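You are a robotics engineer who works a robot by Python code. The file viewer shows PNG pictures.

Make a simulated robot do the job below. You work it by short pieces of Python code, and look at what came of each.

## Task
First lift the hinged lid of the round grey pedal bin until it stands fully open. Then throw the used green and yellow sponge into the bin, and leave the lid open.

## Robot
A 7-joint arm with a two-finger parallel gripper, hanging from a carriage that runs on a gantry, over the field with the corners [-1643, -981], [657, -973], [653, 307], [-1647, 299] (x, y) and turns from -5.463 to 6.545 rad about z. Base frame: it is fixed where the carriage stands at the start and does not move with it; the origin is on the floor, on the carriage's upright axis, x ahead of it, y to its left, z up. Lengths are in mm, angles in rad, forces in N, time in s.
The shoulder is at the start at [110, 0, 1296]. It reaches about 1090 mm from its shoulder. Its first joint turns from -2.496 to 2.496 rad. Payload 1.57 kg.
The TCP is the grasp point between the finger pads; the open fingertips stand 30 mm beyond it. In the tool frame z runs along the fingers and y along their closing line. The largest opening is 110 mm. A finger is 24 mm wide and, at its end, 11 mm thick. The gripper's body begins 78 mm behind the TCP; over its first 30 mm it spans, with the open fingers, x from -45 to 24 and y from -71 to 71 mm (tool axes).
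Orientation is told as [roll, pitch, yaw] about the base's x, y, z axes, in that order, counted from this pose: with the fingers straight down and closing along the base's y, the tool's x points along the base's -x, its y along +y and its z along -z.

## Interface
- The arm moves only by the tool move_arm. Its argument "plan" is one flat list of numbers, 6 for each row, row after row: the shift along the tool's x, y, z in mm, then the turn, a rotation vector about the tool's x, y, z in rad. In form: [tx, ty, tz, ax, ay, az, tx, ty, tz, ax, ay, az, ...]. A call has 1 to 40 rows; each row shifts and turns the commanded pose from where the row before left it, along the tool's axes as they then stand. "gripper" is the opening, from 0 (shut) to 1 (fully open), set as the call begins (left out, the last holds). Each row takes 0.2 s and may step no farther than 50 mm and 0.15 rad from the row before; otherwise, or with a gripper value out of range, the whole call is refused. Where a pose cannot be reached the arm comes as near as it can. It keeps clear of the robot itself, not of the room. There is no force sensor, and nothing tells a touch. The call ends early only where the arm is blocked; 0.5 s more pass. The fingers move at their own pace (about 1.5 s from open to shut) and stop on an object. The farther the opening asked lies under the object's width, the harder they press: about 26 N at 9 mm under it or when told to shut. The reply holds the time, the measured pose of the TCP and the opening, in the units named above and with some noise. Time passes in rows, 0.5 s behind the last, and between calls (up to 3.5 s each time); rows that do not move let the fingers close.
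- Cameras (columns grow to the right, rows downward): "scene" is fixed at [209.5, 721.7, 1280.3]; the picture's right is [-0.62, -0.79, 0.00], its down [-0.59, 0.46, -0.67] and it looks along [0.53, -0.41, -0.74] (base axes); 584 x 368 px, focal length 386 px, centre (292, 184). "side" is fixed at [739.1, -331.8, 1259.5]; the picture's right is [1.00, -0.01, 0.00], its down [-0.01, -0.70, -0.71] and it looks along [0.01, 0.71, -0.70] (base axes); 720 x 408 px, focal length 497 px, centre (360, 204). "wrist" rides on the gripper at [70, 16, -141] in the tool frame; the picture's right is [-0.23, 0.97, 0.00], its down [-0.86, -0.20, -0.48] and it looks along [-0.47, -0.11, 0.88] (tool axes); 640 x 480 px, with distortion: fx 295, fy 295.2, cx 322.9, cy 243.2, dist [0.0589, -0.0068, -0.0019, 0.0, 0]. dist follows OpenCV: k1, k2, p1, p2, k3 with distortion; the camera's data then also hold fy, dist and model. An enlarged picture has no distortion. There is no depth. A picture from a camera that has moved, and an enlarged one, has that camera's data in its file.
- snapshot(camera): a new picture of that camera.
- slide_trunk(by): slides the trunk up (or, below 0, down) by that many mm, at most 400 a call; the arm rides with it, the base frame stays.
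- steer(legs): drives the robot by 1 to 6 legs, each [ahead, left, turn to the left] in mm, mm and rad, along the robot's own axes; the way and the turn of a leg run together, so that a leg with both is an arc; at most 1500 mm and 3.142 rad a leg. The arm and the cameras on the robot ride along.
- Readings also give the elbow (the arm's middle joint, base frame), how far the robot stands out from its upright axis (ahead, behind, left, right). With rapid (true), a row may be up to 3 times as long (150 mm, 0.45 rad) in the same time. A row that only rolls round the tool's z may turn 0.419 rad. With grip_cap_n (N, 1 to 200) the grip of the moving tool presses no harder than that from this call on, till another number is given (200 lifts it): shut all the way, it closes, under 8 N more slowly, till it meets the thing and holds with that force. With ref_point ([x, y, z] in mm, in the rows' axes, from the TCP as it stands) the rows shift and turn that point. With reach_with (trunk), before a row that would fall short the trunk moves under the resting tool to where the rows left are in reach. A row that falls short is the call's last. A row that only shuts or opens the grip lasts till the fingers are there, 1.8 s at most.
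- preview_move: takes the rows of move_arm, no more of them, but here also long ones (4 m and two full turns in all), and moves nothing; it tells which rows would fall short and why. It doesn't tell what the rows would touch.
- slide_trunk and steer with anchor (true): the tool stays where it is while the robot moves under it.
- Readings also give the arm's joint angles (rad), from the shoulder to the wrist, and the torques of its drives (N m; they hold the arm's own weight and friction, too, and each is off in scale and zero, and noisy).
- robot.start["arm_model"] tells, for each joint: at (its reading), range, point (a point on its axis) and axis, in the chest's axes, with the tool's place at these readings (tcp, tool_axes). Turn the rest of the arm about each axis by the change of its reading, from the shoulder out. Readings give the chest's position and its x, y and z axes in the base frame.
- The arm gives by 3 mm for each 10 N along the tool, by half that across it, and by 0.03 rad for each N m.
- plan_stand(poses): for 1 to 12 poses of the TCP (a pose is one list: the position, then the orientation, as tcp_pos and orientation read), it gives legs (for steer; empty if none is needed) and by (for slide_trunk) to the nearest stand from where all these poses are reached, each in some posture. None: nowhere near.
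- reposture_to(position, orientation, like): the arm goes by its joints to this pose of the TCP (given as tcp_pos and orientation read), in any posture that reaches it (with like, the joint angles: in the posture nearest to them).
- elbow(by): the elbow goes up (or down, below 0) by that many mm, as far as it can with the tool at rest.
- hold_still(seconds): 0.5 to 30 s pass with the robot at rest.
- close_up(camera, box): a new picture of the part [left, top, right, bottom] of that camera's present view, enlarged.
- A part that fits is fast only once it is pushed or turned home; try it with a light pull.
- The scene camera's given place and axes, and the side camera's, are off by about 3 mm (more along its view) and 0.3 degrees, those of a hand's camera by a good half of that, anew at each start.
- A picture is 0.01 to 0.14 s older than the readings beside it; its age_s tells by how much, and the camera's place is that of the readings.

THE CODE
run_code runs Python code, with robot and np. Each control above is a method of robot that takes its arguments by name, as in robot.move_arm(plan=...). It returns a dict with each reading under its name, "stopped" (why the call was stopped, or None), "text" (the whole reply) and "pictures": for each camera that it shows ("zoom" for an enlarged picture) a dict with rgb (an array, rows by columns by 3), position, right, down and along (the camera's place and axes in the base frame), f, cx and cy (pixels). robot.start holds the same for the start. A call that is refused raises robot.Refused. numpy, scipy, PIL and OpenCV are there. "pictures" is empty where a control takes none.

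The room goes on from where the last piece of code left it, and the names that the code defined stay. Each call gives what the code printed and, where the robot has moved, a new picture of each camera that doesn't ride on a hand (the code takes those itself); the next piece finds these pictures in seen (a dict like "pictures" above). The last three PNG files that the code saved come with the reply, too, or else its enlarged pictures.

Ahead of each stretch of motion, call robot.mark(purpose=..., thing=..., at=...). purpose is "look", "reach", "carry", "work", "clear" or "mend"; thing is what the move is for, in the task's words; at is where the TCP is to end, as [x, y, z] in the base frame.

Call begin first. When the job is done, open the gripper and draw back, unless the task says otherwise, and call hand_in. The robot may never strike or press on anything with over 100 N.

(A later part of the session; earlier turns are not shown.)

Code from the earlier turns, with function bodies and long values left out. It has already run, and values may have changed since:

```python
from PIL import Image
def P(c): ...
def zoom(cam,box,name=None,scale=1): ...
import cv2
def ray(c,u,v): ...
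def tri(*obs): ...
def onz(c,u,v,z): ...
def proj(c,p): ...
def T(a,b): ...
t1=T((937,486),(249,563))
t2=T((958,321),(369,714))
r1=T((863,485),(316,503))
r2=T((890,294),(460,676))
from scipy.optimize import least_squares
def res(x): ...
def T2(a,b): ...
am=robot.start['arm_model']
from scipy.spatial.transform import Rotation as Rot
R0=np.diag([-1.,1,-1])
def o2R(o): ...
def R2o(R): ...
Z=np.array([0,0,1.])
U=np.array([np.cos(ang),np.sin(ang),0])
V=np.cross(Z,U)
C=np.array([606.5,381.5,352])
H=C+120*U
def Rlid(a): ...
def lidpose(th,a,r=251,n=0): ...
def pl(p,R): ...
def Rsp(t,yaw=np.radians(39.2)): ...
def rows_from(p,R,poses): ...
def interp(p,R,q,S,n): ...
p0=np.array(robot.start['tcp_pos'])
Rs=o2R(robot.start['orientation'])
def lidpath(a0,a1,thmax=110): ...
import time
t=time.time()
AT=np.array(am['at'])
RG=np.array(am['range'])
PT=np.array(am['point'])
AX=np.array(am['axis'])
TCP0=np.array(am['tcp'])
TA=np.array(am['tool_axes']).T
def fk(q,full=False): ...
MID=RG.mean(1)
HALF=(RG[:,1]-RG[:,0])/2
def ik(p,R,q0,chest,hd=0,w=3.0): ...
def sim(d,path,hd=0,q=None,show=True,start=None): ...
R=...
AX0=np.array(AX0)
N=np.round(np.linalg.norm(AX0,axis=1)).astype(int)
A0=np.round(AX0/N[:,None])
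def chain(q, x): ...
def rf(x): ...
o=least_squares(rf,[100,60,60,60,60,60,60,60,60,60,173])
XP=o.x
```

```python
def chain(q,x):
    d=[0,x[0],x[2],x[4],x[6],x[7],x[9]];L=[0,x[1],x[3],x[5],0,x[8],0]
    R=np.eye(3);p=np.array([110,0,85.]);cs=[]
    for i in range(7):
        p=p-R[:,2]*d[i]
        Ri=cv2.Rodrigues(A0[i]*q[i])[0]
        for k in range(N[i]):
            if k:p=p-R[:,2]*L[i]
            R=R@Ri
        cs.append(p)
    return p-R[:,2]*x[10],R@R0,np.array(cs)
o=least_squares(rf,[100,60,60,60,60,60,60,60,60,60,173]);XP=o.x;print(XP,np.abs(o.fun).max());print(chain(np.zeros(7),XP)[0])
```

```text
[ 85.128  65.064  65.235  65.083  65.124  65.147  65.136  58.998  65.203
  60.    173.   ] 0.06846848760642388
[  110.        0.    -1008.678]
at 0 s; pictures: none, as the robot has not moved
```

```python
def fk(q,full=False):
    r=chain(q,XP);return r if full else r[:2]
for d,a0,a1 in (([0,120,-140],15,75),([150,75,-140],20,90),([150,0,-140],20,80)):
    print(d);sim(np.array(d),lidpath(a0,a1))
```

```text
[0, 120, -140]
[446. 248. 376.] [ 1.409 -0.168 -0.141  0.352  0.75  -0.587 -0.774] 0.1
[484. 279. 363.] [ 1.378 -0.156 -0.193  0.306  0.667 -0.534 -0.833] 0.0
[487. 282. 409.] [ 1.123 -0.203 -0.293  0.411  0.555 -0.54  -0.614] 0.0
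[497. 290. 454.] [ 0.74  -0.21  -0.439  0.482  0.361 -0.513 -0.41 ] 0.1
[512. 303. 496.] [ 0.291 -0.173 -0.531  0.536  0.16  -0.468 -0.12 ] 0.1
[533. 320. 534.] [-0.035 -0.116 -0.533  0.577 -0.067 -0.46   0.214] 0.0
[558. 341. 567.] [-0.2   -0.053 -0.507  0.591 -0.297 -0.49   0.463] 0.0
[587. 365. 595.] [-0.249  0.014 -0.484  0.574 -0.484 -0.528  0.629] 0.0
[619. 392. 615.] [-0.223  0.078 -0.467  0.526 -0.602 -0.556  0.773] 0.0
[653. 420. 628.] [-0.154  0.143 -0.448  0.453 -0.631 -0.572  0.94 ] 0.0
[689. 450. 633.] [-0.08   0.218 -0.412  0.358 -0.545 -0.574  1.15 ] 0.0
[724. 480. 630.] [-0.098  0.32  -0.318  0.24  -0.307 -0.546  1.375] 0.1
[759. 508. 620.] [-0.483  0.477 -0.026  0.023  0.036 -0.421  1.403] 1.4
[150, 75, -140]
[448. 250. 382.] [-0.817 -0.237 -0.035  0.381  0.223  0.14   1.343] 0.1
[484. 280. 365.] [-0.802 -0.19  -0.021  0.351  0.235  0.134  1.35 ] 0.0
[488. 283. 412.] [-0.71  -0.234 -0.042  0.461  0.201 -0.011  1.296] 0.0
[498. 291. 457.] [-0.691 -0.251 -0.106  0.55   0.093 -0.151  1.276] 0.0
[514. 304. 499.] [-0.82  -0.234 -0.19   0.619 -0.111 -0.285  1.342] 0.1
[535. 322. 538.] [-0.821 -0.192 -0.061  0.646 -0.127 -0.395  1.586] 14.5
[560. 343. 571.] [-0.915 -0.098 -0.275  0.646 -0.471 -0.49   1.294] 31.8
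[590. 368. 598.] [-0.853  0.032 -0.628  0.646 -1.108 -0.505  0.771] 11.9
[623. 395. 618.] [-0.731  0.082 -0.557  0.601 -1.123 -0.584  0.858] 0.0
[658. 424. 631.] [-0.545  0.136 -0.529  0.514 -1.096 -0.631  1.002] 0.0
[694. 454. 635.] [-0.354  0.196 -0.504  0.41  -0.951 -0.662  1.208] 0.0
[730. 484. 632.] [-0.231  0.287 -0.431  0.285 -0.603 -0.666  1.49 ] 0.1
[765. 513. 621.] [-0.444  0.423 -0.19   0.125 -0.113 -0.596  1.659] 0.2
[150, 0, -140]
[448. 250. 382.] [-0.814 -0.197 -0.134  0.367  0.127  0.122  1.232] 0.1
[484. 280. 365.] [-0.773 -0.149 -0.113  0.33   0.14   0.122  1.242] 0.0
[488. 283. 411.] [-0.746 -0.19  -0.182  0.432  0.073 -0.008  1.158] 0.0
[498. 291. 456.] [-0.791 -0.203 -0.302  0.511 -0.081 -0.124  1.093] 0.0
[513. 304. 498.] [-0.932 -0.18  -0.434  0.573 -0.332 -0.223  1.092] 0.0
[534. 321. 536.] [-1.039 -0.127 -0.479  0.617 -0.557 -0.325  1.135] 0.0
[559. 342. 569.] [-1.029 -0.059 -0.473  0.631 -0.713 -0.424  1.126] 0.0
[588. 366. 596.] [-0.938  0.012 -0.464  0.612 -0.837 -0.5    1.106] 0.0
[621. 393. 616.] [-0.801  0.077 -0.46   0.562 -0.912 -0.552  1.131] 0.0
[655. 422. 629.] [-0.642  0.137 -0.455  0.489 -0.908 -0.588  1.222] 0.0
[690. 451. 634.] [-0.484  0.202 -0.435  0.396 -0.796 -0.609  1.382] 0.0
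[726. 481. 631.] [-0.391  0.29  -0.369  0.282 -0.529 -0.604  1.6  ] 0.1
[761. 510. 620.] [-0.558  0.416 -0.172  0.127 -0.139 -0.533  1.736] 0.2
at 0 s; pictures: none, as the robot has not moved
```

```python
RT=264.5
def cage(th,a,ins=13,off=0,Hh=None):
    Hh=H if Hh is None else Hh
    er=-U*np.cos(th)+Z*np.sin(th);en=U*np.sin(th)+Z*np.cos(th)
    R=Rlid(a);edge=Hh+RT*er-1.0*en
    return edge-(30-ins)*R[:,2]+off*R[:,1],R
def lidpath2(a0,a1,thmax=110):
    g,Rg=cage(0,np.radians(a0))
    return [(g-45*Rg[:,2],Rg),(g,Rg)]+[cage(np.radians(thmax*k/11),np.radians(a0+(a1-a0)*k/11)) for k in range(1,12)]
for d in ([130,0,-140],[150,0,-140],[170,0,-140],[150,30,-140],[150,-30,-140],[150,0,-120],[170,30,-110]):
  for a0,a1 in ((15,80),(20,80),(20,90)):
    d=np.array(d,float)
    r=robot.preview_move(plan=rows_from(p0+d,Rs,[(p0+[0,0,d[2]],Rs)]+lidpath2(a0,a1)))
    print(d,a0,a1,r['text'][:150])
d=np.array([150,0,-140.]);sim(d,[(p0+[0,0,d[2]],Rs)]+lidpath2(20,80));
```

```text
[ 130.    0. -140.] 15 80 would fall short: row 2, 3, 4, 5, 6, 7, 8, 9 (row 2: joint 3, 4, 6 at its end (1 is at the shoulder); short by 236.0 mm and 1.518 rad; the last pose i
[ 130.    0. -140.] 20 80 would fall short: row 2, 3, 4, 5, 6, 7, 8, 9 (row 2: joint 3, 4, 6 at its end (1 is at the shoulder); short by 231.0 mm and 1.449 rad; another posture
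[ 130.    0. -140.] 20 90 would fall short: row 2, 3, 4, 5, 6, 7, 8, 14 (row 2: joint 3, 4, 6 at its end (1 is at the shoulder); short by 231.0 mm and 1.449 rad; no clear postu
[ 150.    0. -140.] 15 80 would fall short: row 1, 2, 3, 4, 5, 6, 7, 8, 9 (row 1: joint 3, 4, 6 at its end (1 is at the shoulder); short by 10.0 mm and 0.0 rad; another posture
[ 150.    0. -140.] 20 80 would fall short: row 1, 2, 3, 4, 5, 6, 7, 8, 9 (row 1: joint 3, 4, 6 at its end (1 is at the shoulder); short by 10.0 mm and 0.0 rad; another posture
[ 150.    0. -140.] 20 90 would fall short: row 1, 2, 3, 4, 5, 6, 7, 8, 14 (row 1: joint 3, 4, 6 at its end (1 is at the shoulder); short by 10.0 mm and 0.0 rad; no clear postu
[ 170.    0. -140.] 15 80 would fall short: row 1, 2, 3, 4, 5, 6, 7, 8, 9 (row 1: joint 3, 4, 6 at its end (1 is at the shoulder); short by 33.0 mm and 0.0 rad; another posture
[ 170.    0. -140.] 20 80 would fall short: row 1, 2, 3, 4, 5, 6, 7, 8, 9 (row 1: joint 3, 4, 6 at its end (1 is at the shoulder); short by 33.0 mm and 0.0 rad; another posture
[ 170.    0. -140.] 20 90 would fall short: row 1, 2, 3, 4, 5, 6, 7, 8, 9, 14 (row 1: joint 3, 4, 6 at its end (1 is at the shoulder); short by 33.0 mm and 0.0 rad; no clear po
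[ 150.   30. -140.] 15 80 would fall short: row 1, 2, 3, 4, 5, 6, 7, 8, 9 (row 1: joint 3, 4, 6 at its end (1 is at the shoulder); short by 41.0 mm and 0.0 rad; another posture
[ 150.   30. -140.] 20 80 would fall short: row 1, 2, 3, 4, 5, 6, 7, 8, 9 (row 1: joint 3, 4, 6 at its end (1 is at the shoulder); short by 41.0 mm and 0.0 rad; another posture
[ 150.   30. -140.] 20 90 would fall short: row 1, 2, 3, 4, 5, 6, 7, 8, 9, 14 (row 1: joint 3, 4, 6 at its end (1 is at the shoulder); short by 41.0 mm and 0.0 rad; no clear po
[ 150.  -30. -140.] 15 80 would fall short: row 2, 3, 4, 5, 6, 7, 8, 9, 14 (row 2: joint 3, 4 at its end (1 is at the shoulder); short by 228.0 mm and 1.466 rad; the last pose 
[ 150.  -30. -140.] 20 80 would fall short: row 2, 3, 4, 5, 6, 7, 8, 14 (row 2: joint 3, 4 at its end (1 is at the shoulder); short by 218.0 mm and 1.379 rad; the last pose is 
[ 150.  -30. -140.] 20 90 would fall short: row 2, 3, 4, 5, 6, 7, 8, 14 (row 2: joint 3, 4 at its end (1 is at the shoulder); short by 218.0 mm and 1.379 rad; no clear posture 
[ 150.    0. -120.] 15 80 would fall short: row 1, 2, 3, 4, 5, 6, 7, 8, 9 (row 1: joint 3, 4, 6 at its end (1 is at the shoulder); short by 10.0 mm and 0.0 rad; another posture
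[ 150.    0. -120.] 20 80 would fall short: row 1, 2, 3, 4, 5, 6, 7, 8, 9 (row 1: joint 3, 4, 6 at its end (1 is at the shoulder); short by 10.0 mm and 0.0 rad; another posture
[ 150.    0. -120.] 20 90 would fall short: row 1, 2, 3, 4, 5, 6, 7, 8, 14 (row 1: joint 3, 4, 6 at its end (1 is at the shoulder); short by 10.0 mm and 0.0 rad; no clear postu
[ 170.   30. -110.] 15 80 would fall short: row 1, 2, 3, 4, 5, 6, 7, 8, 9 (row 1: joint 3, 4, 6 at its end (1 is at the shoulder); short by 55.0 mm and 0.017 rad; another postu
[ 170.   30. -110.] 20 80 would fall short: row 1, 2, 3, 4, 5, 6, 7, 8, 9 (row 1: joint 3, 4, 6 at its end (1 is at the shoulder); short by 55.0 mm and 0.017 rad; another postu
[ 170.   30. -110.] 20 90 would fall short: row 1, 2, 3, 4, 5, 6, 7, 8, 9, 14 (row 1: joint 3, 4, 6 at its end (1 is at the shoulder); short by 55.0 mm and 0.017 rad; the last 
[430. 275. 607.] [-1.168  0.114 -0.628  0.646 -1.725 -0.671  0.066] 2.5
[451. 252. 375.] [-0.705 -0.193 -0.134  0.355 -0.138  0.126  1.442] 0.1
[483. 279. 360.] [-0.667 -0.15  -0.122  0.321 -0.132  0.127  1.441] 0.0
[487. 282. 407.] [-0.746 -0.189 -0.177  0.427 -0.167 -0.002  1.409] 0.0
[496. 290. 453.] [-0.848 -0.2   -0.263  0.509 -0.244 -0.121  1.352] 0.0
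[512. 303. 496.] [-0.977 -0.179 -0.353  0.574 -0.388 -0.233  1.318] 0.0
[533. 320. 536.] [-1.056 -0.131 -0.391  0.618 -0.527 -0.345  1.29 ] 0.0
[559. 342. 569.] [-1.038 -0.064 -0.397  0.633 -0.647 -0.446  1.231] 0.0
[589. 367. 597.] [-0.952  0.009 -0.4    0.615 -0.761 -0.523  1.179] 0.0
[622. 394. 618.] [-0.822  0.079 -0.408  0.566 -0.841 -0.572  1.177] 0.0
[657. 423. 631.] [-0.666  0.142 -0.415  0.492 -0.848 -0.602  1.249] 0.0
[693. 454. 635.] [-0.507  0.208 -0.406  0.397 -0.746 -0.616  1.4  ] 0.0
[730. 484. 632.] [-0.417  0.298 -0.344  0.28  -0.486 -0.604  1.612] 0.1
[765. 514. 621.] [-0.606  0.429 -0.136  0.109 -0.105 -0.519  1.73 ] 0.2
at 0 s; pictures: scene, side
```

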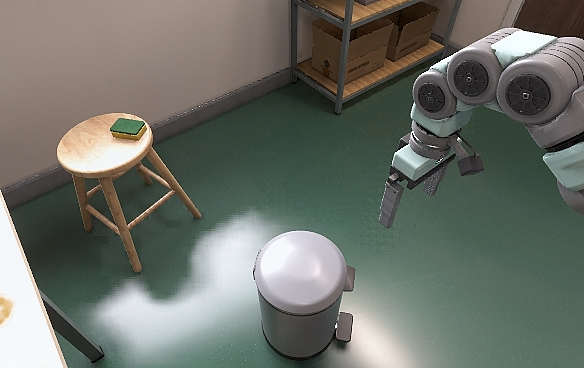

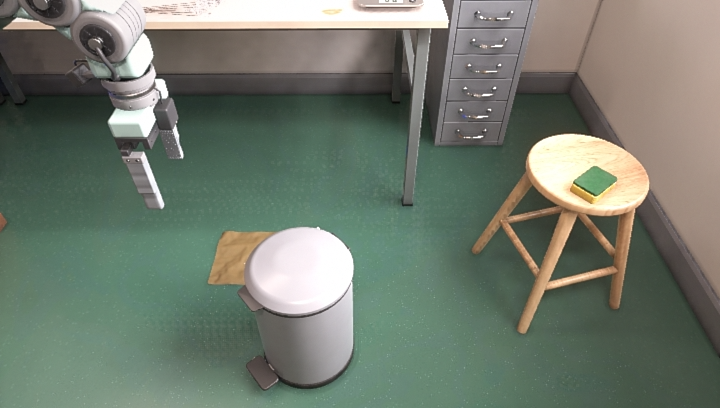

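```python
for d in ([130,0,-140],[150,0,-140],[170,0,-140],[150,30,-140],[150,-30,-140],[150,0,-120],[170,30,-110],[150,50,-120]):
  for a0,a1 in ((15,80),(20,80),(20,90)):
    d=np.array(d,float);L=lidpath2(a0,a1)
    r=robot.preview_move(plan=rows_from(p0+d,Rs,[(L[0][0]+[d[0],d[1],0],L[0][1])]+L))
    print(d,a0,a1,r['text'][:150])
d=np.array([150,0,-140.]);L=lidpath2(20,80);sim(d,interp(p0+d,Rs,L[0][0]+[d[0],d[1],0],L[0][1],5)+L);
```

```text
[ 130.    0. -140.] 15 80 every row is in reach
[ 130.    0. -140.] 20 80 every row is in reach
[ 130.    0. -140.] 20 90 would fall short: row 14 (row 14: the arm can't take that pose from this posture; short by 31.0 mm and 0.07 rad; no clear posture reaches the last pos
[ 150.    0. -140.] 15 80 every row is in reach
[ 150.    0. -140.] 20 80 every row is in reach
[ 150.    0. -140.] 20 90 would fall short: row 14 (row 14: the arm can't take that pose from this posture; short by 23.0 mm and 0.052 rad; no clear posture reaches the last po
[ 170.    0. -140.] 15 80 would fall short: row 6 (row 6: joint 3 at its end (1 is at the shoulder); short by 44.0 mm and 0.105 rad; another posture of the arm reaches the last
[ 170.    0. -140.] 20 80 every row is in reach
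[ 170.    0. -140.] 20 90 would fall short: row 14 (row 14: the arm can't take that pose from this posture; short by 14.0 mm and 0.035 rad; no clear posture reaches the last po
[ 150.   30. -140.] 15 80 would fall short: row 8, 9, 10 (row 8: joint 4 at its end (1 is at the shoulder); short by 33.0 mm and 0.07 rad; another posture of the arm reaches th
[ 150.   30. -140.] 20 80 would fall short: row 8, 9, 10 (row 8: joint 4 at its end (1 is at the shoulder); short by 42.0 mm and 0.087 rad; another posture of the arm reaches t
[ 150.   30. -140.] 20 90 would fall short: row 7, 8, 9, 10, 14 (row 7: joint 4 at its end (1 is at the shoulder); short by 9.0 mm and 0.017 rad; no clear posture reaches the l
[ 150.  -30. -140.] 15 80 would fall short: row 14 (row 14: the arm can't take that pose from this posture; short by 6.0 mm and 0.017 rad; the last pose is in reach with the tr
[ 150.  -30. -140.] 20 80 would fall short: row 14 (row 14: the arm can't take that pose from this posture; short by 6.0 mm and 0.017 rad; the last pose is in reach with the tr
[ 150.  -30. -140.] 20 90 would fall short: row 14 (row 14: the arm can't take that pose from this posture; short by 35.0 mm and 0.087 rad; no clear posture reaches the last po
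[ 150.    0. -120.] 15 80 every row is in reach
[ 150.    0. -120.] 20 80 every row is in reach
[ 150.    0. -120.] 20 90 would fall short: row 14 (row 14: the arm can't take that pose from this posture; short by 25.0 mm and 0.052 rad; no clear posture reaches the last po
[ 170.   30. -110.] 15 80 every row is in reach
[ 170.   30. -110.] 20 80 every row is in reach
[ 170.   30. -110.] 20 90 would fall short: row 14 (row 14: the arm can't take that pose from this posture; short by 5.0 mm and 0.017 rad; the last pose is in reach with the tr
[ 150.   50. -120.] 15 80 would fall short: row 8, 9 (row 8: joint 3, 4 at its end (1 is at the shoulder); short by 20.0 mm and 0.035 rad; another posture of the arm reaches th
[ 150.   50. -120.] 20 80 would fall short: row 8, 9 (row 8: joint 4 at its end (1 is at the shoulder); short by 18.0 mm and 0.035 rad; another posture of the arm reaches the l
[ 150.   50. -120.] 20 90 would fall short: row 8, 9, 10 (row 8: joint 4 at its end (1 is at the shoulder); short by 43.0 mm and 0.105 rad; the last pose is in reach with the t
[584. 271. 561.] [-0.594  0.055 -0.587  0.592 -1.156 -0.627  0.04 ] 0.0
[588. 266. 514.] [-0.519 -0.043 -0.566  0.609 -0.705 -0.543  0.114] 0.0
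[592. 261. 468.] [-0.236 -0.135 -0.519  0.558 -0.194 -0.438  0.051] 0.0
[597. 256. 422.] [ 0.214 -0.188 -0.385  0.468  0.399 -0.371 -0.222] 0.1
[601. 252. 375.] [ 0.643 -0.178 -0.226  0.342  0.996 -0.361 -0.639] 0.1
[451. 252. 375.] [ 0.64  -0.268 -0.069  0.381  1.367 -0.383 -0.794] 0.0
[483. 279. 360.] [ 0.66  -0.244 -0.134  0.346  1.251 -0.372 -0.859] 0.0
[487. 282. 407.] [ 0.502 -0.302 -0.297  0.445  0.877 -0.375 -0.627] 0.1
[496. 290. 453.] [-0.111 -0.29  -0.628  0.497  0.467 -0.299 -0.458] 0.2
[512. 303. 496.] [-0.804 -0.194 -0.628  0.565 -0.135 -0.209  0.483] 0.2
[533. 320. 536.] [-1.017 -0.125 -0.598  0.617 -0.577 -0.295  0.916] 0.1
[559. 342. 569.] [-1.023 -0.056 -0.541  0.632 -0.767 -0.402  1.033] 0.0
[589. 367. 597.] [-0.927  0.014 -0.509  0.61  -0.89  -0.484  1.056] 0.0
[622. 394. 618.] [-0.784  0.079 -0.491  0.558 -0.954 -0.541  1.107] 0.0
[657. 423. 631.] [-0.621  0.138 -0.474  0.483 -0.935 -0.582  1.215] 0.0
[693. 454. 635.] [-0.462  0.205 -0.446  0.388 -0.804 -0.605  1.389] 0.0
[730. 484. 632.] [-0.382  0.298 -0.369  0.272 -0.512 -0.598  1.616] 0.1
[765. 514. 621.] [-0.594  0.43  -0.144  0.106 -0.108 -0.517  1.734] 0.2
at 0 s; pictures: scene, side
```

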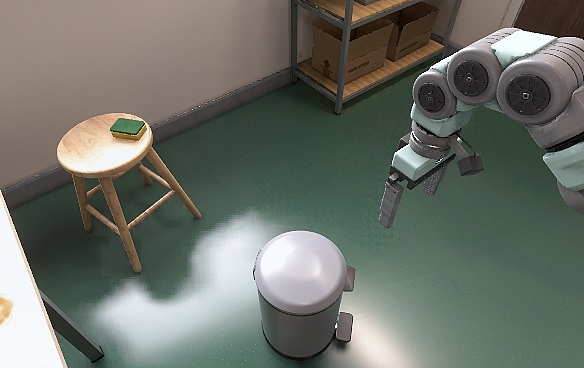

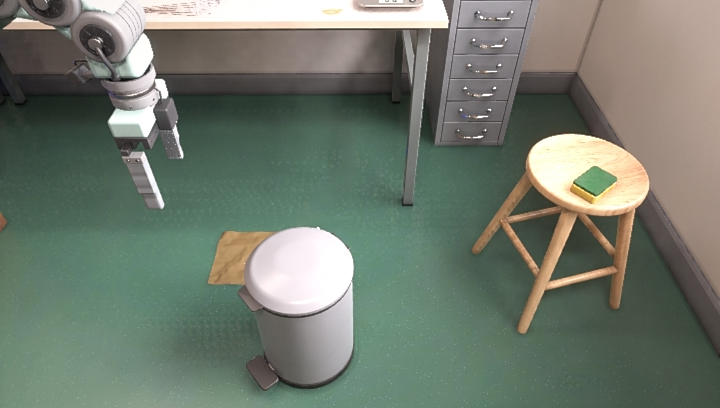

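```python
d=np.array([160,5,-115.]);L=lidpath2(20,80)
qpre=sim(d,L[::-1][3:],q=np.array([-0.5,0.2,-0.3,0.39,-0.7,-0.6,1.4]))
g,Rg=cage(0,np.radians(20))
P1=g-75*Rg[:,2]+np.array([0,0,45.]);print(P1)
q1=sim(d,[(P1,Rg),(P1+[d[0],d[1],0],Rg)],q=qpre)
for k in np.linspace(0,1,9):
    p,R=fk(AT+(q1-AT)*k);print((p+[0,0,1210.6]).round(0),R2o(R))
```

```text
[657. 423. 631.] [-0.691  0.121 -0.387  0.497 -0.789 -0.591  1.274] 0.0
[622. 394. 618.] [-0.825  0.056 -0.403  0.563 -0.799 -0.551  1.2  ] 0.0
[589. 367. 597.] [-0.941 -0.013 -0.41   0.605 -0.732 -0.493  1.192] 0.0
[559. 342. 569.] [-1.014 -0.084 -0.409  0.617 -0.619 -0.412  1.236] 0.0
[533. 320. 536.] [-1.013 -0.146 -0.389  0.596 -0.493 -0.311  1.291] 0.0
[512. 303. 496.] [-0.927 -0.187 -0.328  0.549 -0.355 -0.203  1.337] 0.0
[496. 290. 453.] [-0.815 -0.199 -0.235  0.482 -0.253 -0.09   1.406] 0.0
[487. 282. 407.] [-0.71  -0.183 -0.162  0.394 -0.202  0.033  1.455] 0.0
[483. 279. 360.] [-0.621 -0.136 -0.114  0.278 -0.166  0.168  1.463] 0.1
[451. 252. 375.] [-0.656 -0.18  -0.121  0.314 -0.169  0.165  1.468] 0.0
[429.064 233.666 430.466]
[429. 234. 430.] [-0.761 -0.243 -0.174  0.403 -0.202  0.115  1.461] 0.0
[589. 239. 430.] [-0.682 -0.15   0.05   0.388 -0.016  0.04   1.681] 0.0
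[430. 276. 746.] [ 0.    -0.001  0.001]
[484. 280. 709.] [-0.006 -0.246 -0.098]
[520. 291. 676.] [ 0.087 -0.45  -0.198]
[536. 306. 645.] [ 0.271 -0.581 -0.331]
[532. 318. 614.] [ 0.516 -0.616 -0.492]
[513. 321. 585.] [ 0.761 -0.551 -0.644]
[485. 308. 561.] [ 0.959 -0.407 -0.755]
[454. 279. 547.] [ 1.108 -0.215 -0.828]
[429. 234. 545.] [ 1.222 -0.    -0.876]
at 0 s; pictures: none, as the robot has not moved
```

```python
def show(r):
    print(r['text'])
robot.mark(purpose='reach',thing='lid of the pedal bin',at=[float(x) for x in g])
r=robot.reposture_to(position=[float(x) for x in P1+[0,0,115]],orientation=[float(x) for x in R2o(Rg)],like=[float(x) for x in q1]);show(r)
if not r['stopped']:
    r=robot.steer(legs=[[160,5,0]],anchor=True);show(r)
```

```text
t: 3.7
tcp_pos: [429.5, 235.2, 544.9]
orientation: [1.225, 0.003, -0.877]
width: 110.1
joint angles: [-0.693, -0.15, 0.051, 0.387, 0.086, 0.042, 1.592]
joint torques: [-0.22, 3.1, 0.67, 4.99, 0.13, 1.08, -0.03]
elbow: [86.6, -54.1, 732.4]
trunk travel left (down, up): [-149.0, 446.0]
robot x, y, heading: [0.1, -2.1, -0.003]
stands out: [475.0, 140.0, 275.0, 164.0]
chest position: [0.1, -0.6, 1210.9]
chest axes: [[1.0, 0.0, 0.0001], [0.0, 1.0, 0.0001], [-0.0001, -0.0001, 1.0]]
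t: 7.5
tcp_pos: [425.9, 233.1, 545.8]
orientation: [1.221, 0.002, -0.879]
width: 110.1
joint angles: [-0.773, -0.243, -0.176, 0.401, -0.166, 0.115, 1.431]
joint torques: [-0.59, 0.11, -1.32, 5.3, -0.06, 1.1, -0.08]
elbow: [101.3, -48.0, 767.6]
trunk travel left (down, up): [-149.0, 446.0]
robot x, y, heading: [156.8, 8.3, 0.0]
stands out: [335.0, 146.0, 270.0, 176.0]
chest position: [156.8, 5.3, 1210.8]
chest axes: [[1.0, 0.0, -0.0001], [0.0, 1.0, 0.0001], [0.0001, -0.0001, 1.0]]
at 8 s; pictures: scene, side
```

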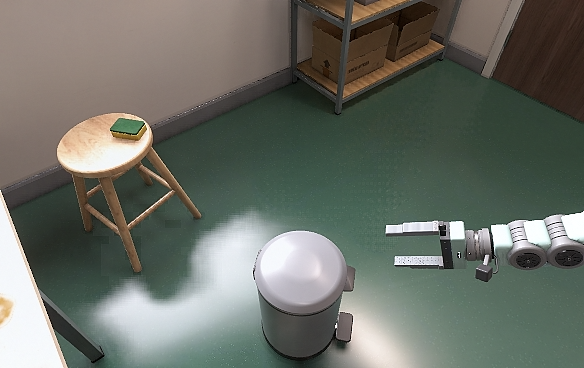

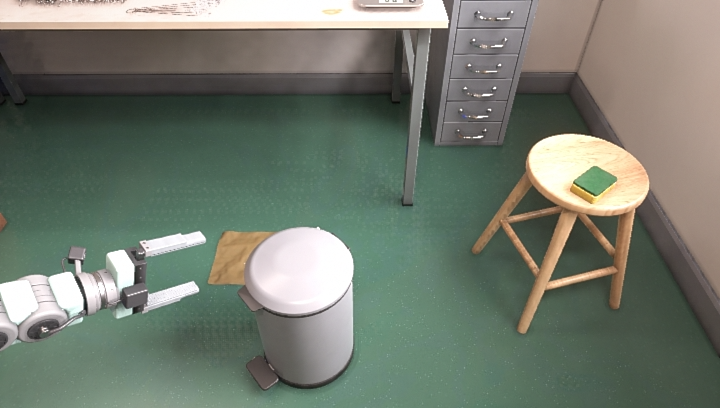

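```python
r=robot.slide_trunk(by=-115);show(r)
w1=robot.snapshot(camera='wrist');W1=w1['pictures']['wrist'];show(w1)
Image.fromarray(W1['rgb']).resize((1280,960),Image.LANCZOS).save('w.png')
zc=zoom('scene',[335,235,435,305],'zc.png',2)
zd=zoom('side',[170,255,280,335],'zd.png',2)
```

```text
t: 9.4
tcp_pos: [427.1, 233.7, 432.0]
orientation: [1.224, 0.004, -0.876]
width: 110.1
joint angles: [-0.764, -0.241, -0.173, 0.398, -0.173, 0.119, 1.44]
joint torques: [-0.12, -0.4, -1.84, 5.41, 0.06, 1.03, -0.01]
elbow: [104.0, -42.0, 653.1]
trunk travel left (down, up): [-34.0, 561.0]
robot x, y, heading: [156.9, 8.3, 0.0]
stands out: [335.0, 145.0, 270.0, 174.0]
chest position: [157.5, 4.3, 1098.8]
chest axes: [[1.0, 0.0, 0.0001], [0.0, 1.0, 0.0], [-0.0001, 0.0, 1.0]]
taken
at 9 s; pictures: scene, side, w.png, zc.png, zd.png
```

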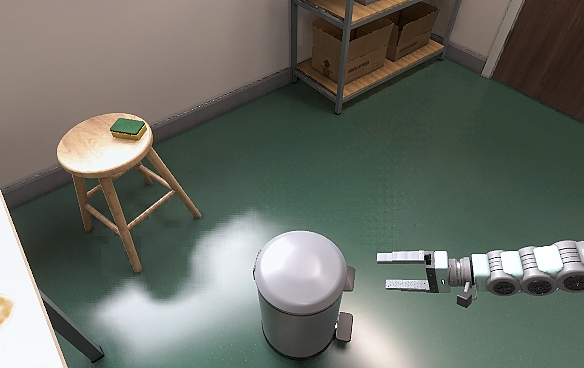

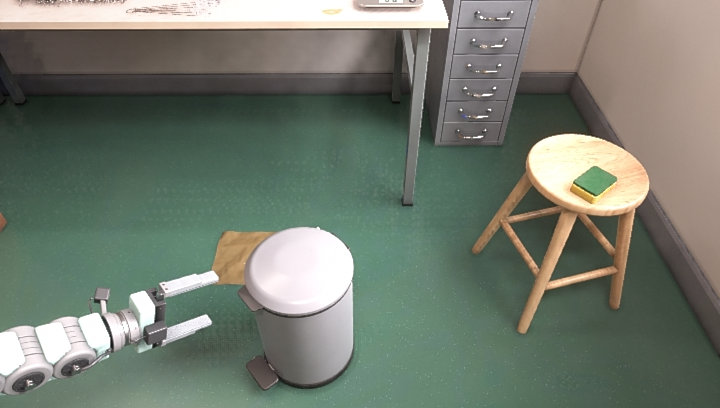

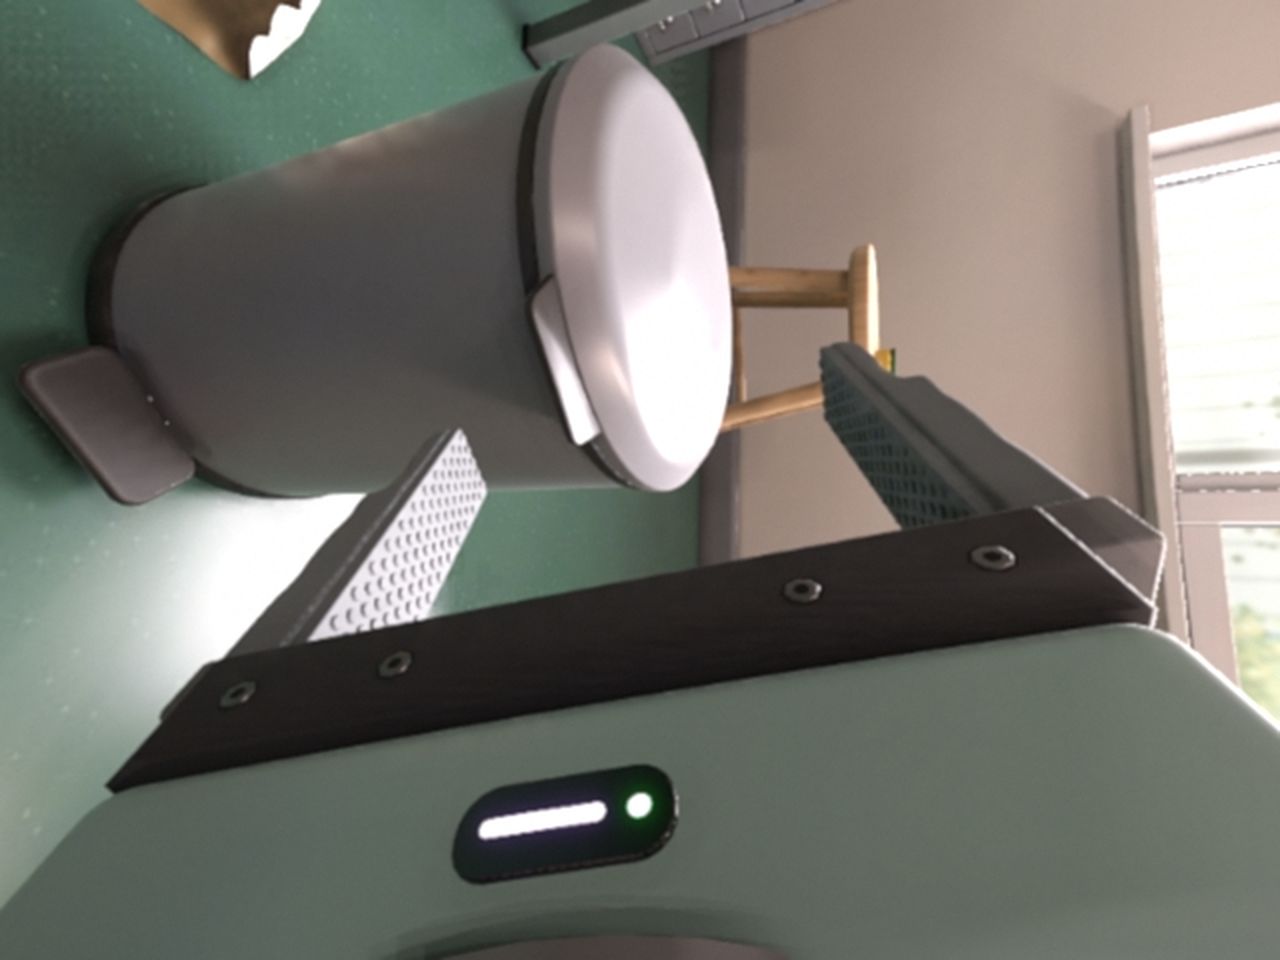

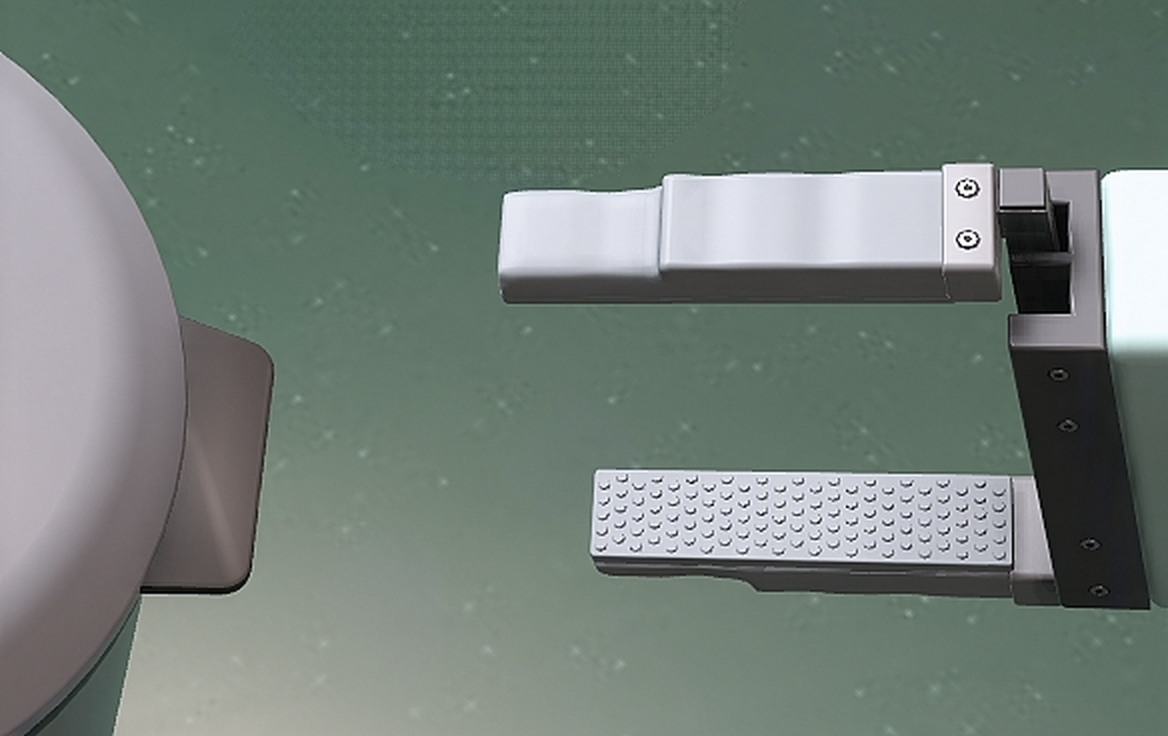

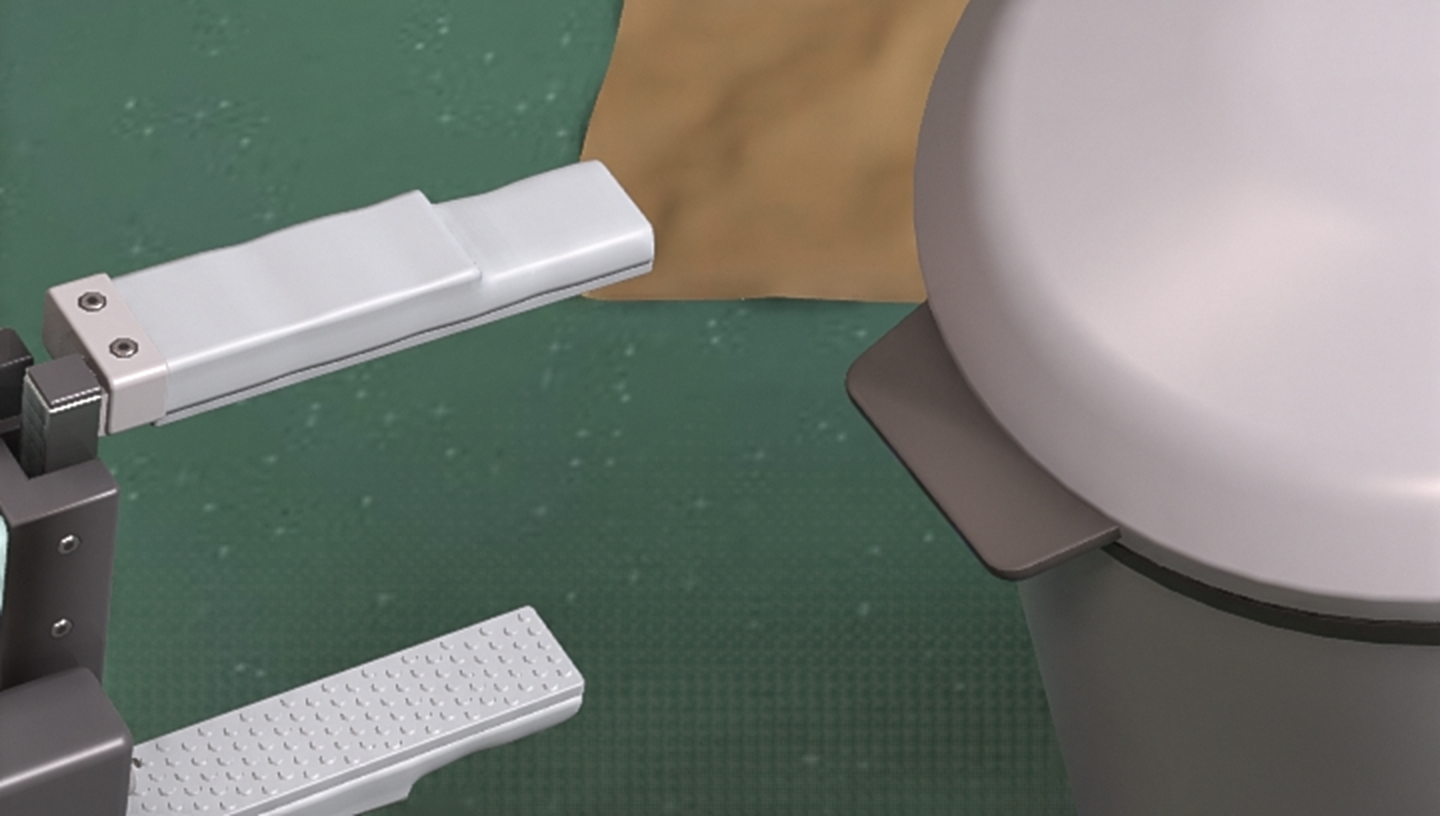

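```python
def cur(r): return np.array(r['tcp_pos']),o2R(r['orientation'])
pc,Rc=cur(r)
for a,b,loc in (((589,553),(530,604),(12,-55,30)),((595,469),(586,683),(-12,-55,30))):
    p,e=tri((zc,a[0]/2,a[1]/2),(zd,b[0]/2,b[1]/2));m=pc+Rc@np.array(loc)
    print(p,e,m,p-m,Rc.T@(p-m))
for loc in((12,55,30),(-12,55,30),(12,66,30),(-12,66,30)):
    m=pc+Rc@np.array(loc);print(loc,proj(zc,m)*2,proj(zd,m)*2,proj(W1,m)*2)
for loc in((12,-55,30),(-12,-55,30)):
    m=pc+Rc@np.array(loc);print(loc,proj(zc,m)*2,proj(zd,m)*2,proj(W1,m)*2)
for n,p in(('t1',t1),('t2',t2),('r1',r1),('r2',r2)): print(n,proj(W1,p)*2)
zw=zoom('wrist',[210,110,350,250],'zw.png',2)
for n,p in(('t1',t1),('t2',t2),('r1',r1),('r2',r2)): print(n,proj(zw,p)*2)
for loc in((12,-55,30),(-12,-55,30)):
    m=pc+Rc@np.array(loc);print(loc,proj(zw,m)*2)
```

```text
[424.591 249.918 370.571] [1.1492192304849158, 1.1492192304850133] [426.572 249.204 370.126] [-1.981  0.714  0.445] [ 1.818  0.05  -1.15 ]
[439.441 231.715 369.721] [1.0258489379125681, 1.0258489379126843] [441.937 230.767 370.03 ] [-2.496  0.947 -0.309] [ 2.325 -0.745 -1.125]
(12, 55, 30) [504.416 299.373] [606.165 201.236] [829.834 346.016]
(-12, 55, 30) [511.391 209.368] [667.382 278.447] [835.736 421.528]
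(12, 66, 30) [495.197 272.317] [612.661 158.257] [869.169 336.897]
(-12, 66, 30) [502.384 182.077] [674.319 235.332] [872.57 413.71]
(12, -55, 30) [589.251 548.35 ] [545.02  605.743] [471.331 426.364]
(-12, -55, 30) [594.397 460.86 ] [602.144 683.918] [498.308 492.218]
t1 [530.911 297.785]
t2 [578.883 442.589]
r1 [555.868 269.047]
r2 [603.971 429.085]
t1 [539.278 263.507]
t2 [702.717 760.297]
r1 [625.609 165.553]
r2 [789.782 713.41 ]
(12, -55, 30) [332.178 705.28 ]
(-12, -55, 30) [424.165 932.577]
at 9 s; pictures: zw.png
```

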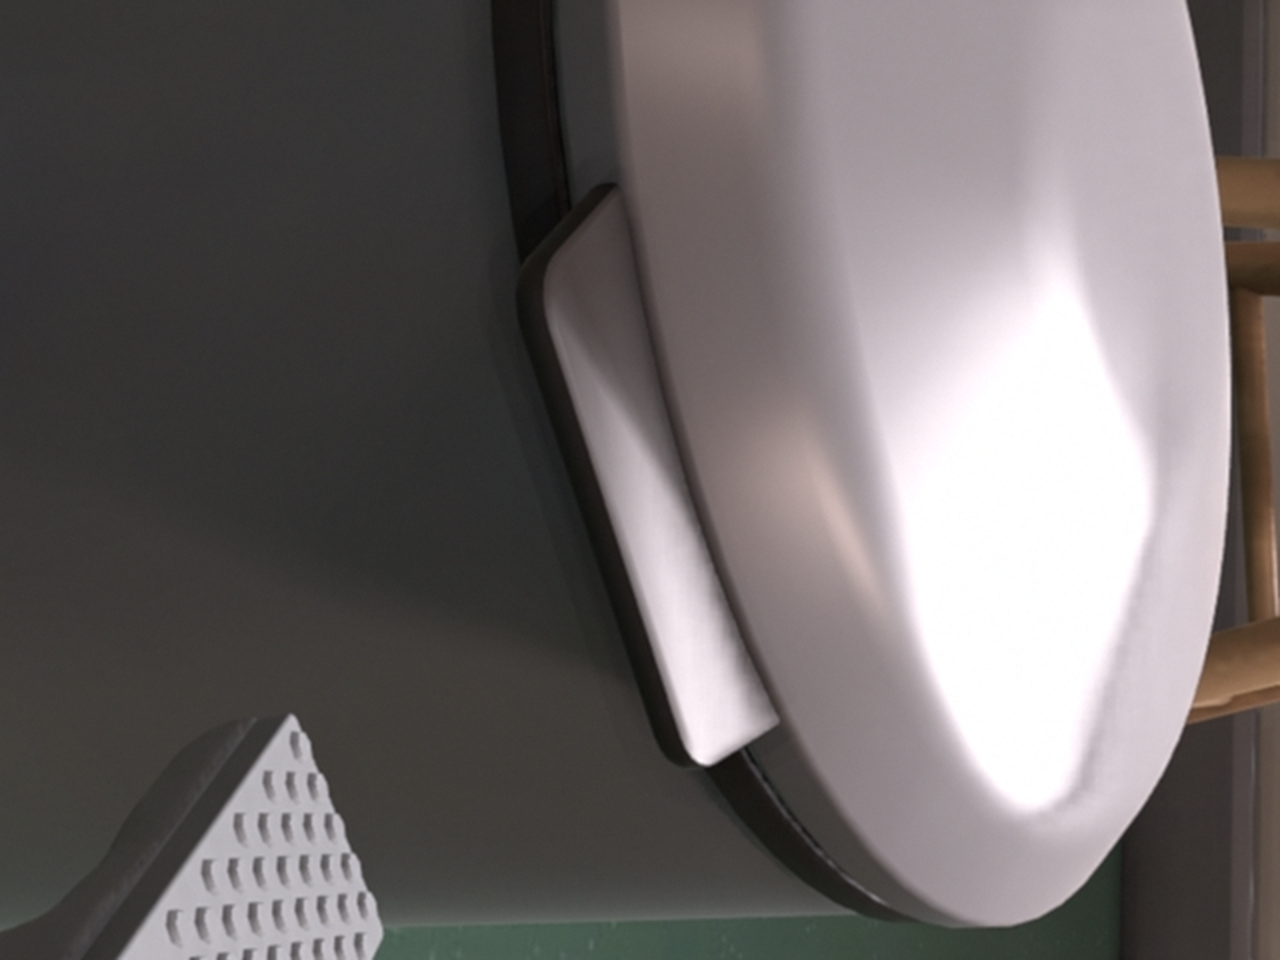

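```python
OFF=np.array([2.2,-0.8,1.0]);H0=H.copy();H=H0+OFF+1.0*V*0-0.0
C0=C.copy();C=C0+OFF
def ease(n): 
    t=np.arange(1,n+1)/n;return t*t*(3-2*t)
def bez(pts,t):
    pts=[np.array(p,float) for p in pts]
    while len(pts)>1: pts=[a+(b-a)*t for a,b in zip(pts,pts[1:])]
    return pts[0]
def slerp(R,S,t): return R@Rot.from_rotvec(Rot.from_matrix(R.T@S).as_rotvec()*t).as_matrix()
def arcpose(thd):
    a=20+60*thd/110;phi=np.radians(a-thd)
    return cage(np.radians(thd),np.radians(a),ins=15,off=7.5*np.tan(phi))
g,Rg=arcpose(0)
path=[(bez([pc,g-60*Rg[:,2],g],t),slerp(Rc,Rg,t)) for t in ease(11)]
print(robot.preview_move(plan=rows_from(pc,Rc,path+[arcpose(t) for t in range(5,111,5)]))['text'])
robot.mark(purpose='reach',thing='lid of the pedal bin',at=[float(x) for x in g])
r=robot.move_arm(plan=rows_from(pc,Rc,path),gripper=19/110);show(r);print(g,R2o(Rg))
zw=zoom('wrist',[250,130,410,290],'zw.png',1)
zc=zoom('scene',[320,250,400,305],'zc.png',2)
zd=zoom('side',[195,270,285,335],'zd.png',2)
```

```text
every row is in reach
t: 12.1
tcp_pos: [487.5, 278.9, 361.1]
orientation: [1.221, -0.003, -0.881]
width: 19.4
joint angles: [-0.641, -0.129, -0.11, 0.274, -0.108, 0.169, 1.428]
joint torques: [-1.06, 2.97, -2.21, 4.15, -0.1, 1.29, 0.04]
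elbow: [180.1, 10.2, 607.0]
joints allow a turn about the tool's z of: [2.094, -5.061]
trunk travel left (down, up): [-34.0, 561.0]
robot x, y, heading: [156.9, 8.3, 0.0]
stands out: [364.0, 140.0, 306.0, 120.0]
chest position: [157.4, 4.3, 1098.8]
chest axes: [[1.0, 0.0, 0.0], [0.0, 1.0, 0.0], [0.0, 0.0, 1.0]]
[487.571 279.779 362.695] [ 1.222  0.    -0.876]
at 12 s; pictures: scene, side, zw.png, zc.png, zd.png
```

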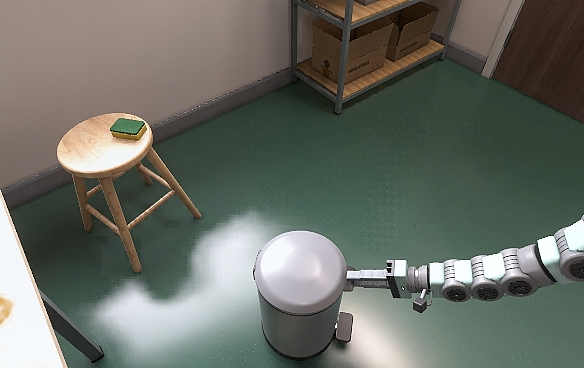

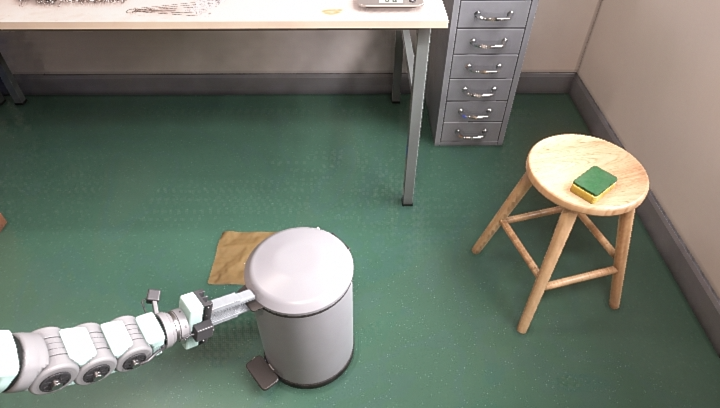

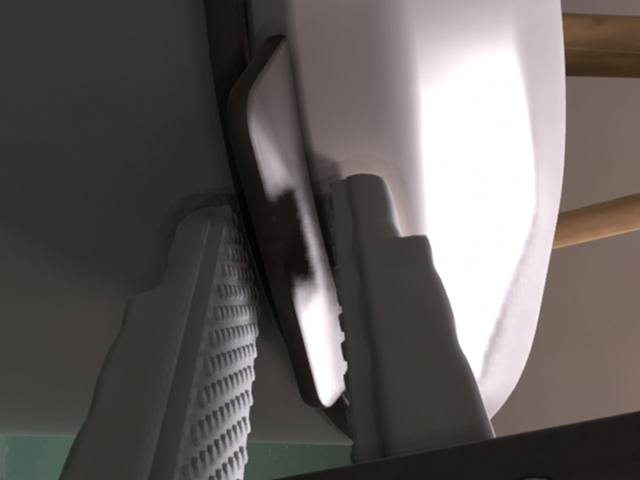

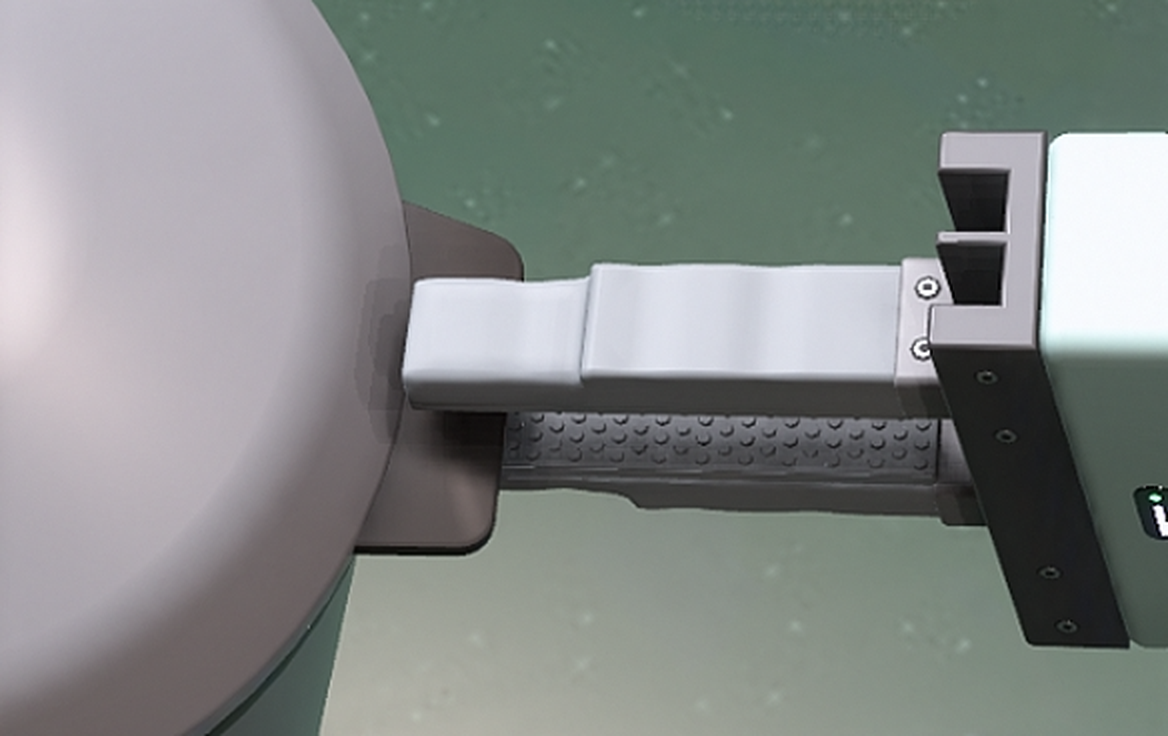

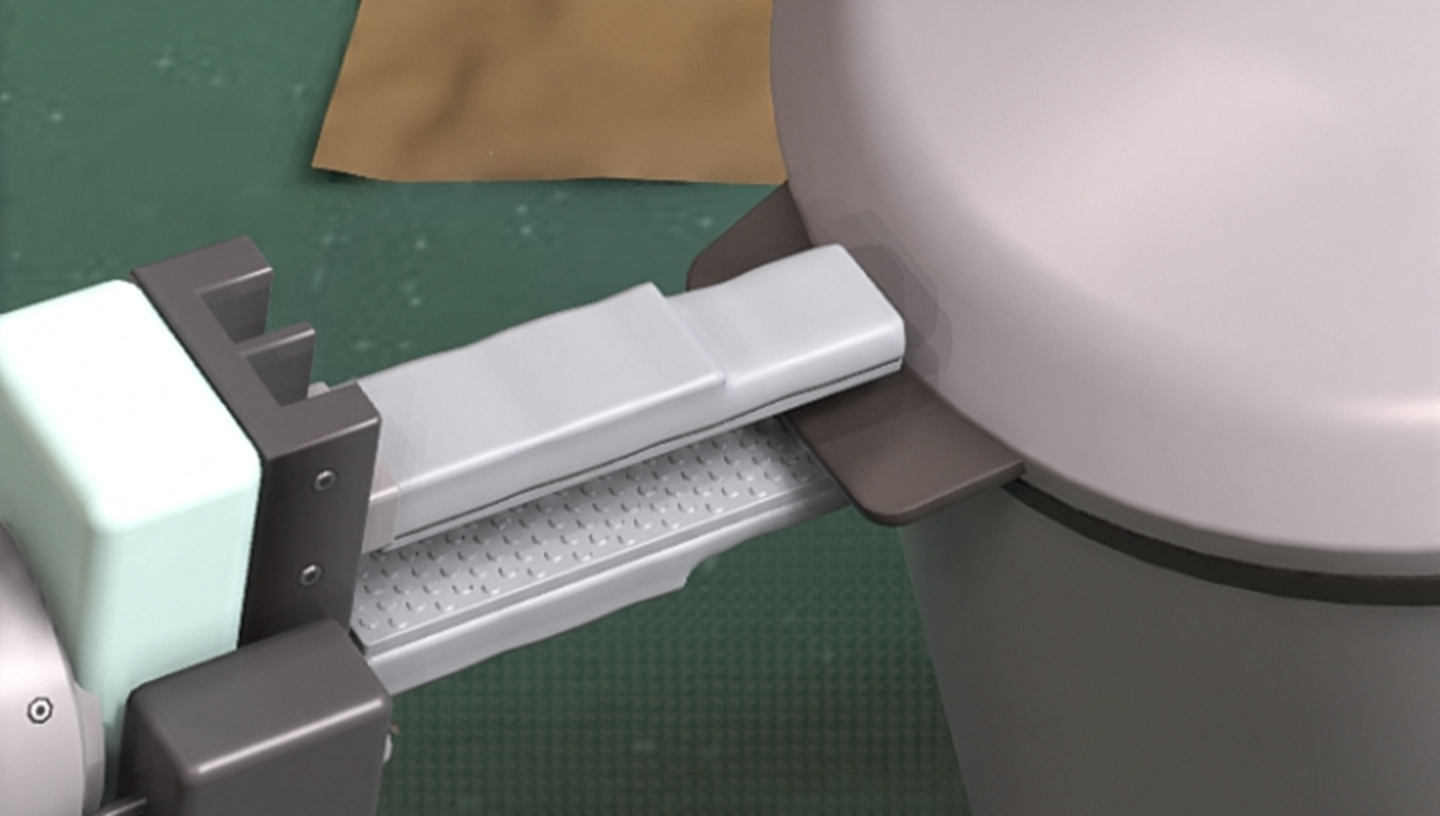

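```python
pc,Rc=cur(r)
path=[arcpose(78*t) for t in ease(17)]
print(robot.preview_move(plan=rows_from(pc,Rc,path+[arcpose(t) for t in range(85,111,5)]))['text'])
robot.mark(purpose='work',thing='lid of the pedal bin',at=[float(x) for x in path[-1][0]])
r=robot.move_arm(plan=rows_from(pc,Rc,path));show(r);print(path[-1][0],R2o(path[-1][1]))
zw=zoom('wrist',[200,80,460,340],'zw.png',1)
zc=zoom('scene',[190,140,370,330],'zc.png',2)
zd=zoom('side',[230,120,410,330],'zd.png',2)
```

```text
every row is in reach
t: 16.0
tcp_pos: [649.5, 416.6, 627.1]
orientation: [0.479, 0.0, -0.879]
width: 19.1
joint angles: [-0.745, 0.108, -0.326, 0.517, -0.689, -0.602, 1.311]
joint torques: [-0.48, 14.68, -2.6, 3.53, 0.57, 0.81, -0.09]
elbow: [371.1, 257.7, 783.2]
joints allow a turn about the tool's z of: [1.745, -5.236]
trunk travel left (down, up): [-34.0, 561.0]
robot x, y, heading: [156.9, 8.3, 0.0]
stands out: [524.0, 140.0, 450.0, 107.0]
chest position: [158.7, 4.5, 1096.0]
chest axes: [[1.0, 0.0, -0.0001], [0.0, 1.0, -0.0001], [0.0001, 0.0001, 1.0]]
[651.166 416.081 626.867] [ 0.479  0.    -0.876]
at 16 s; pictures: scene, side, zw.png, zc.png, zd.png
```

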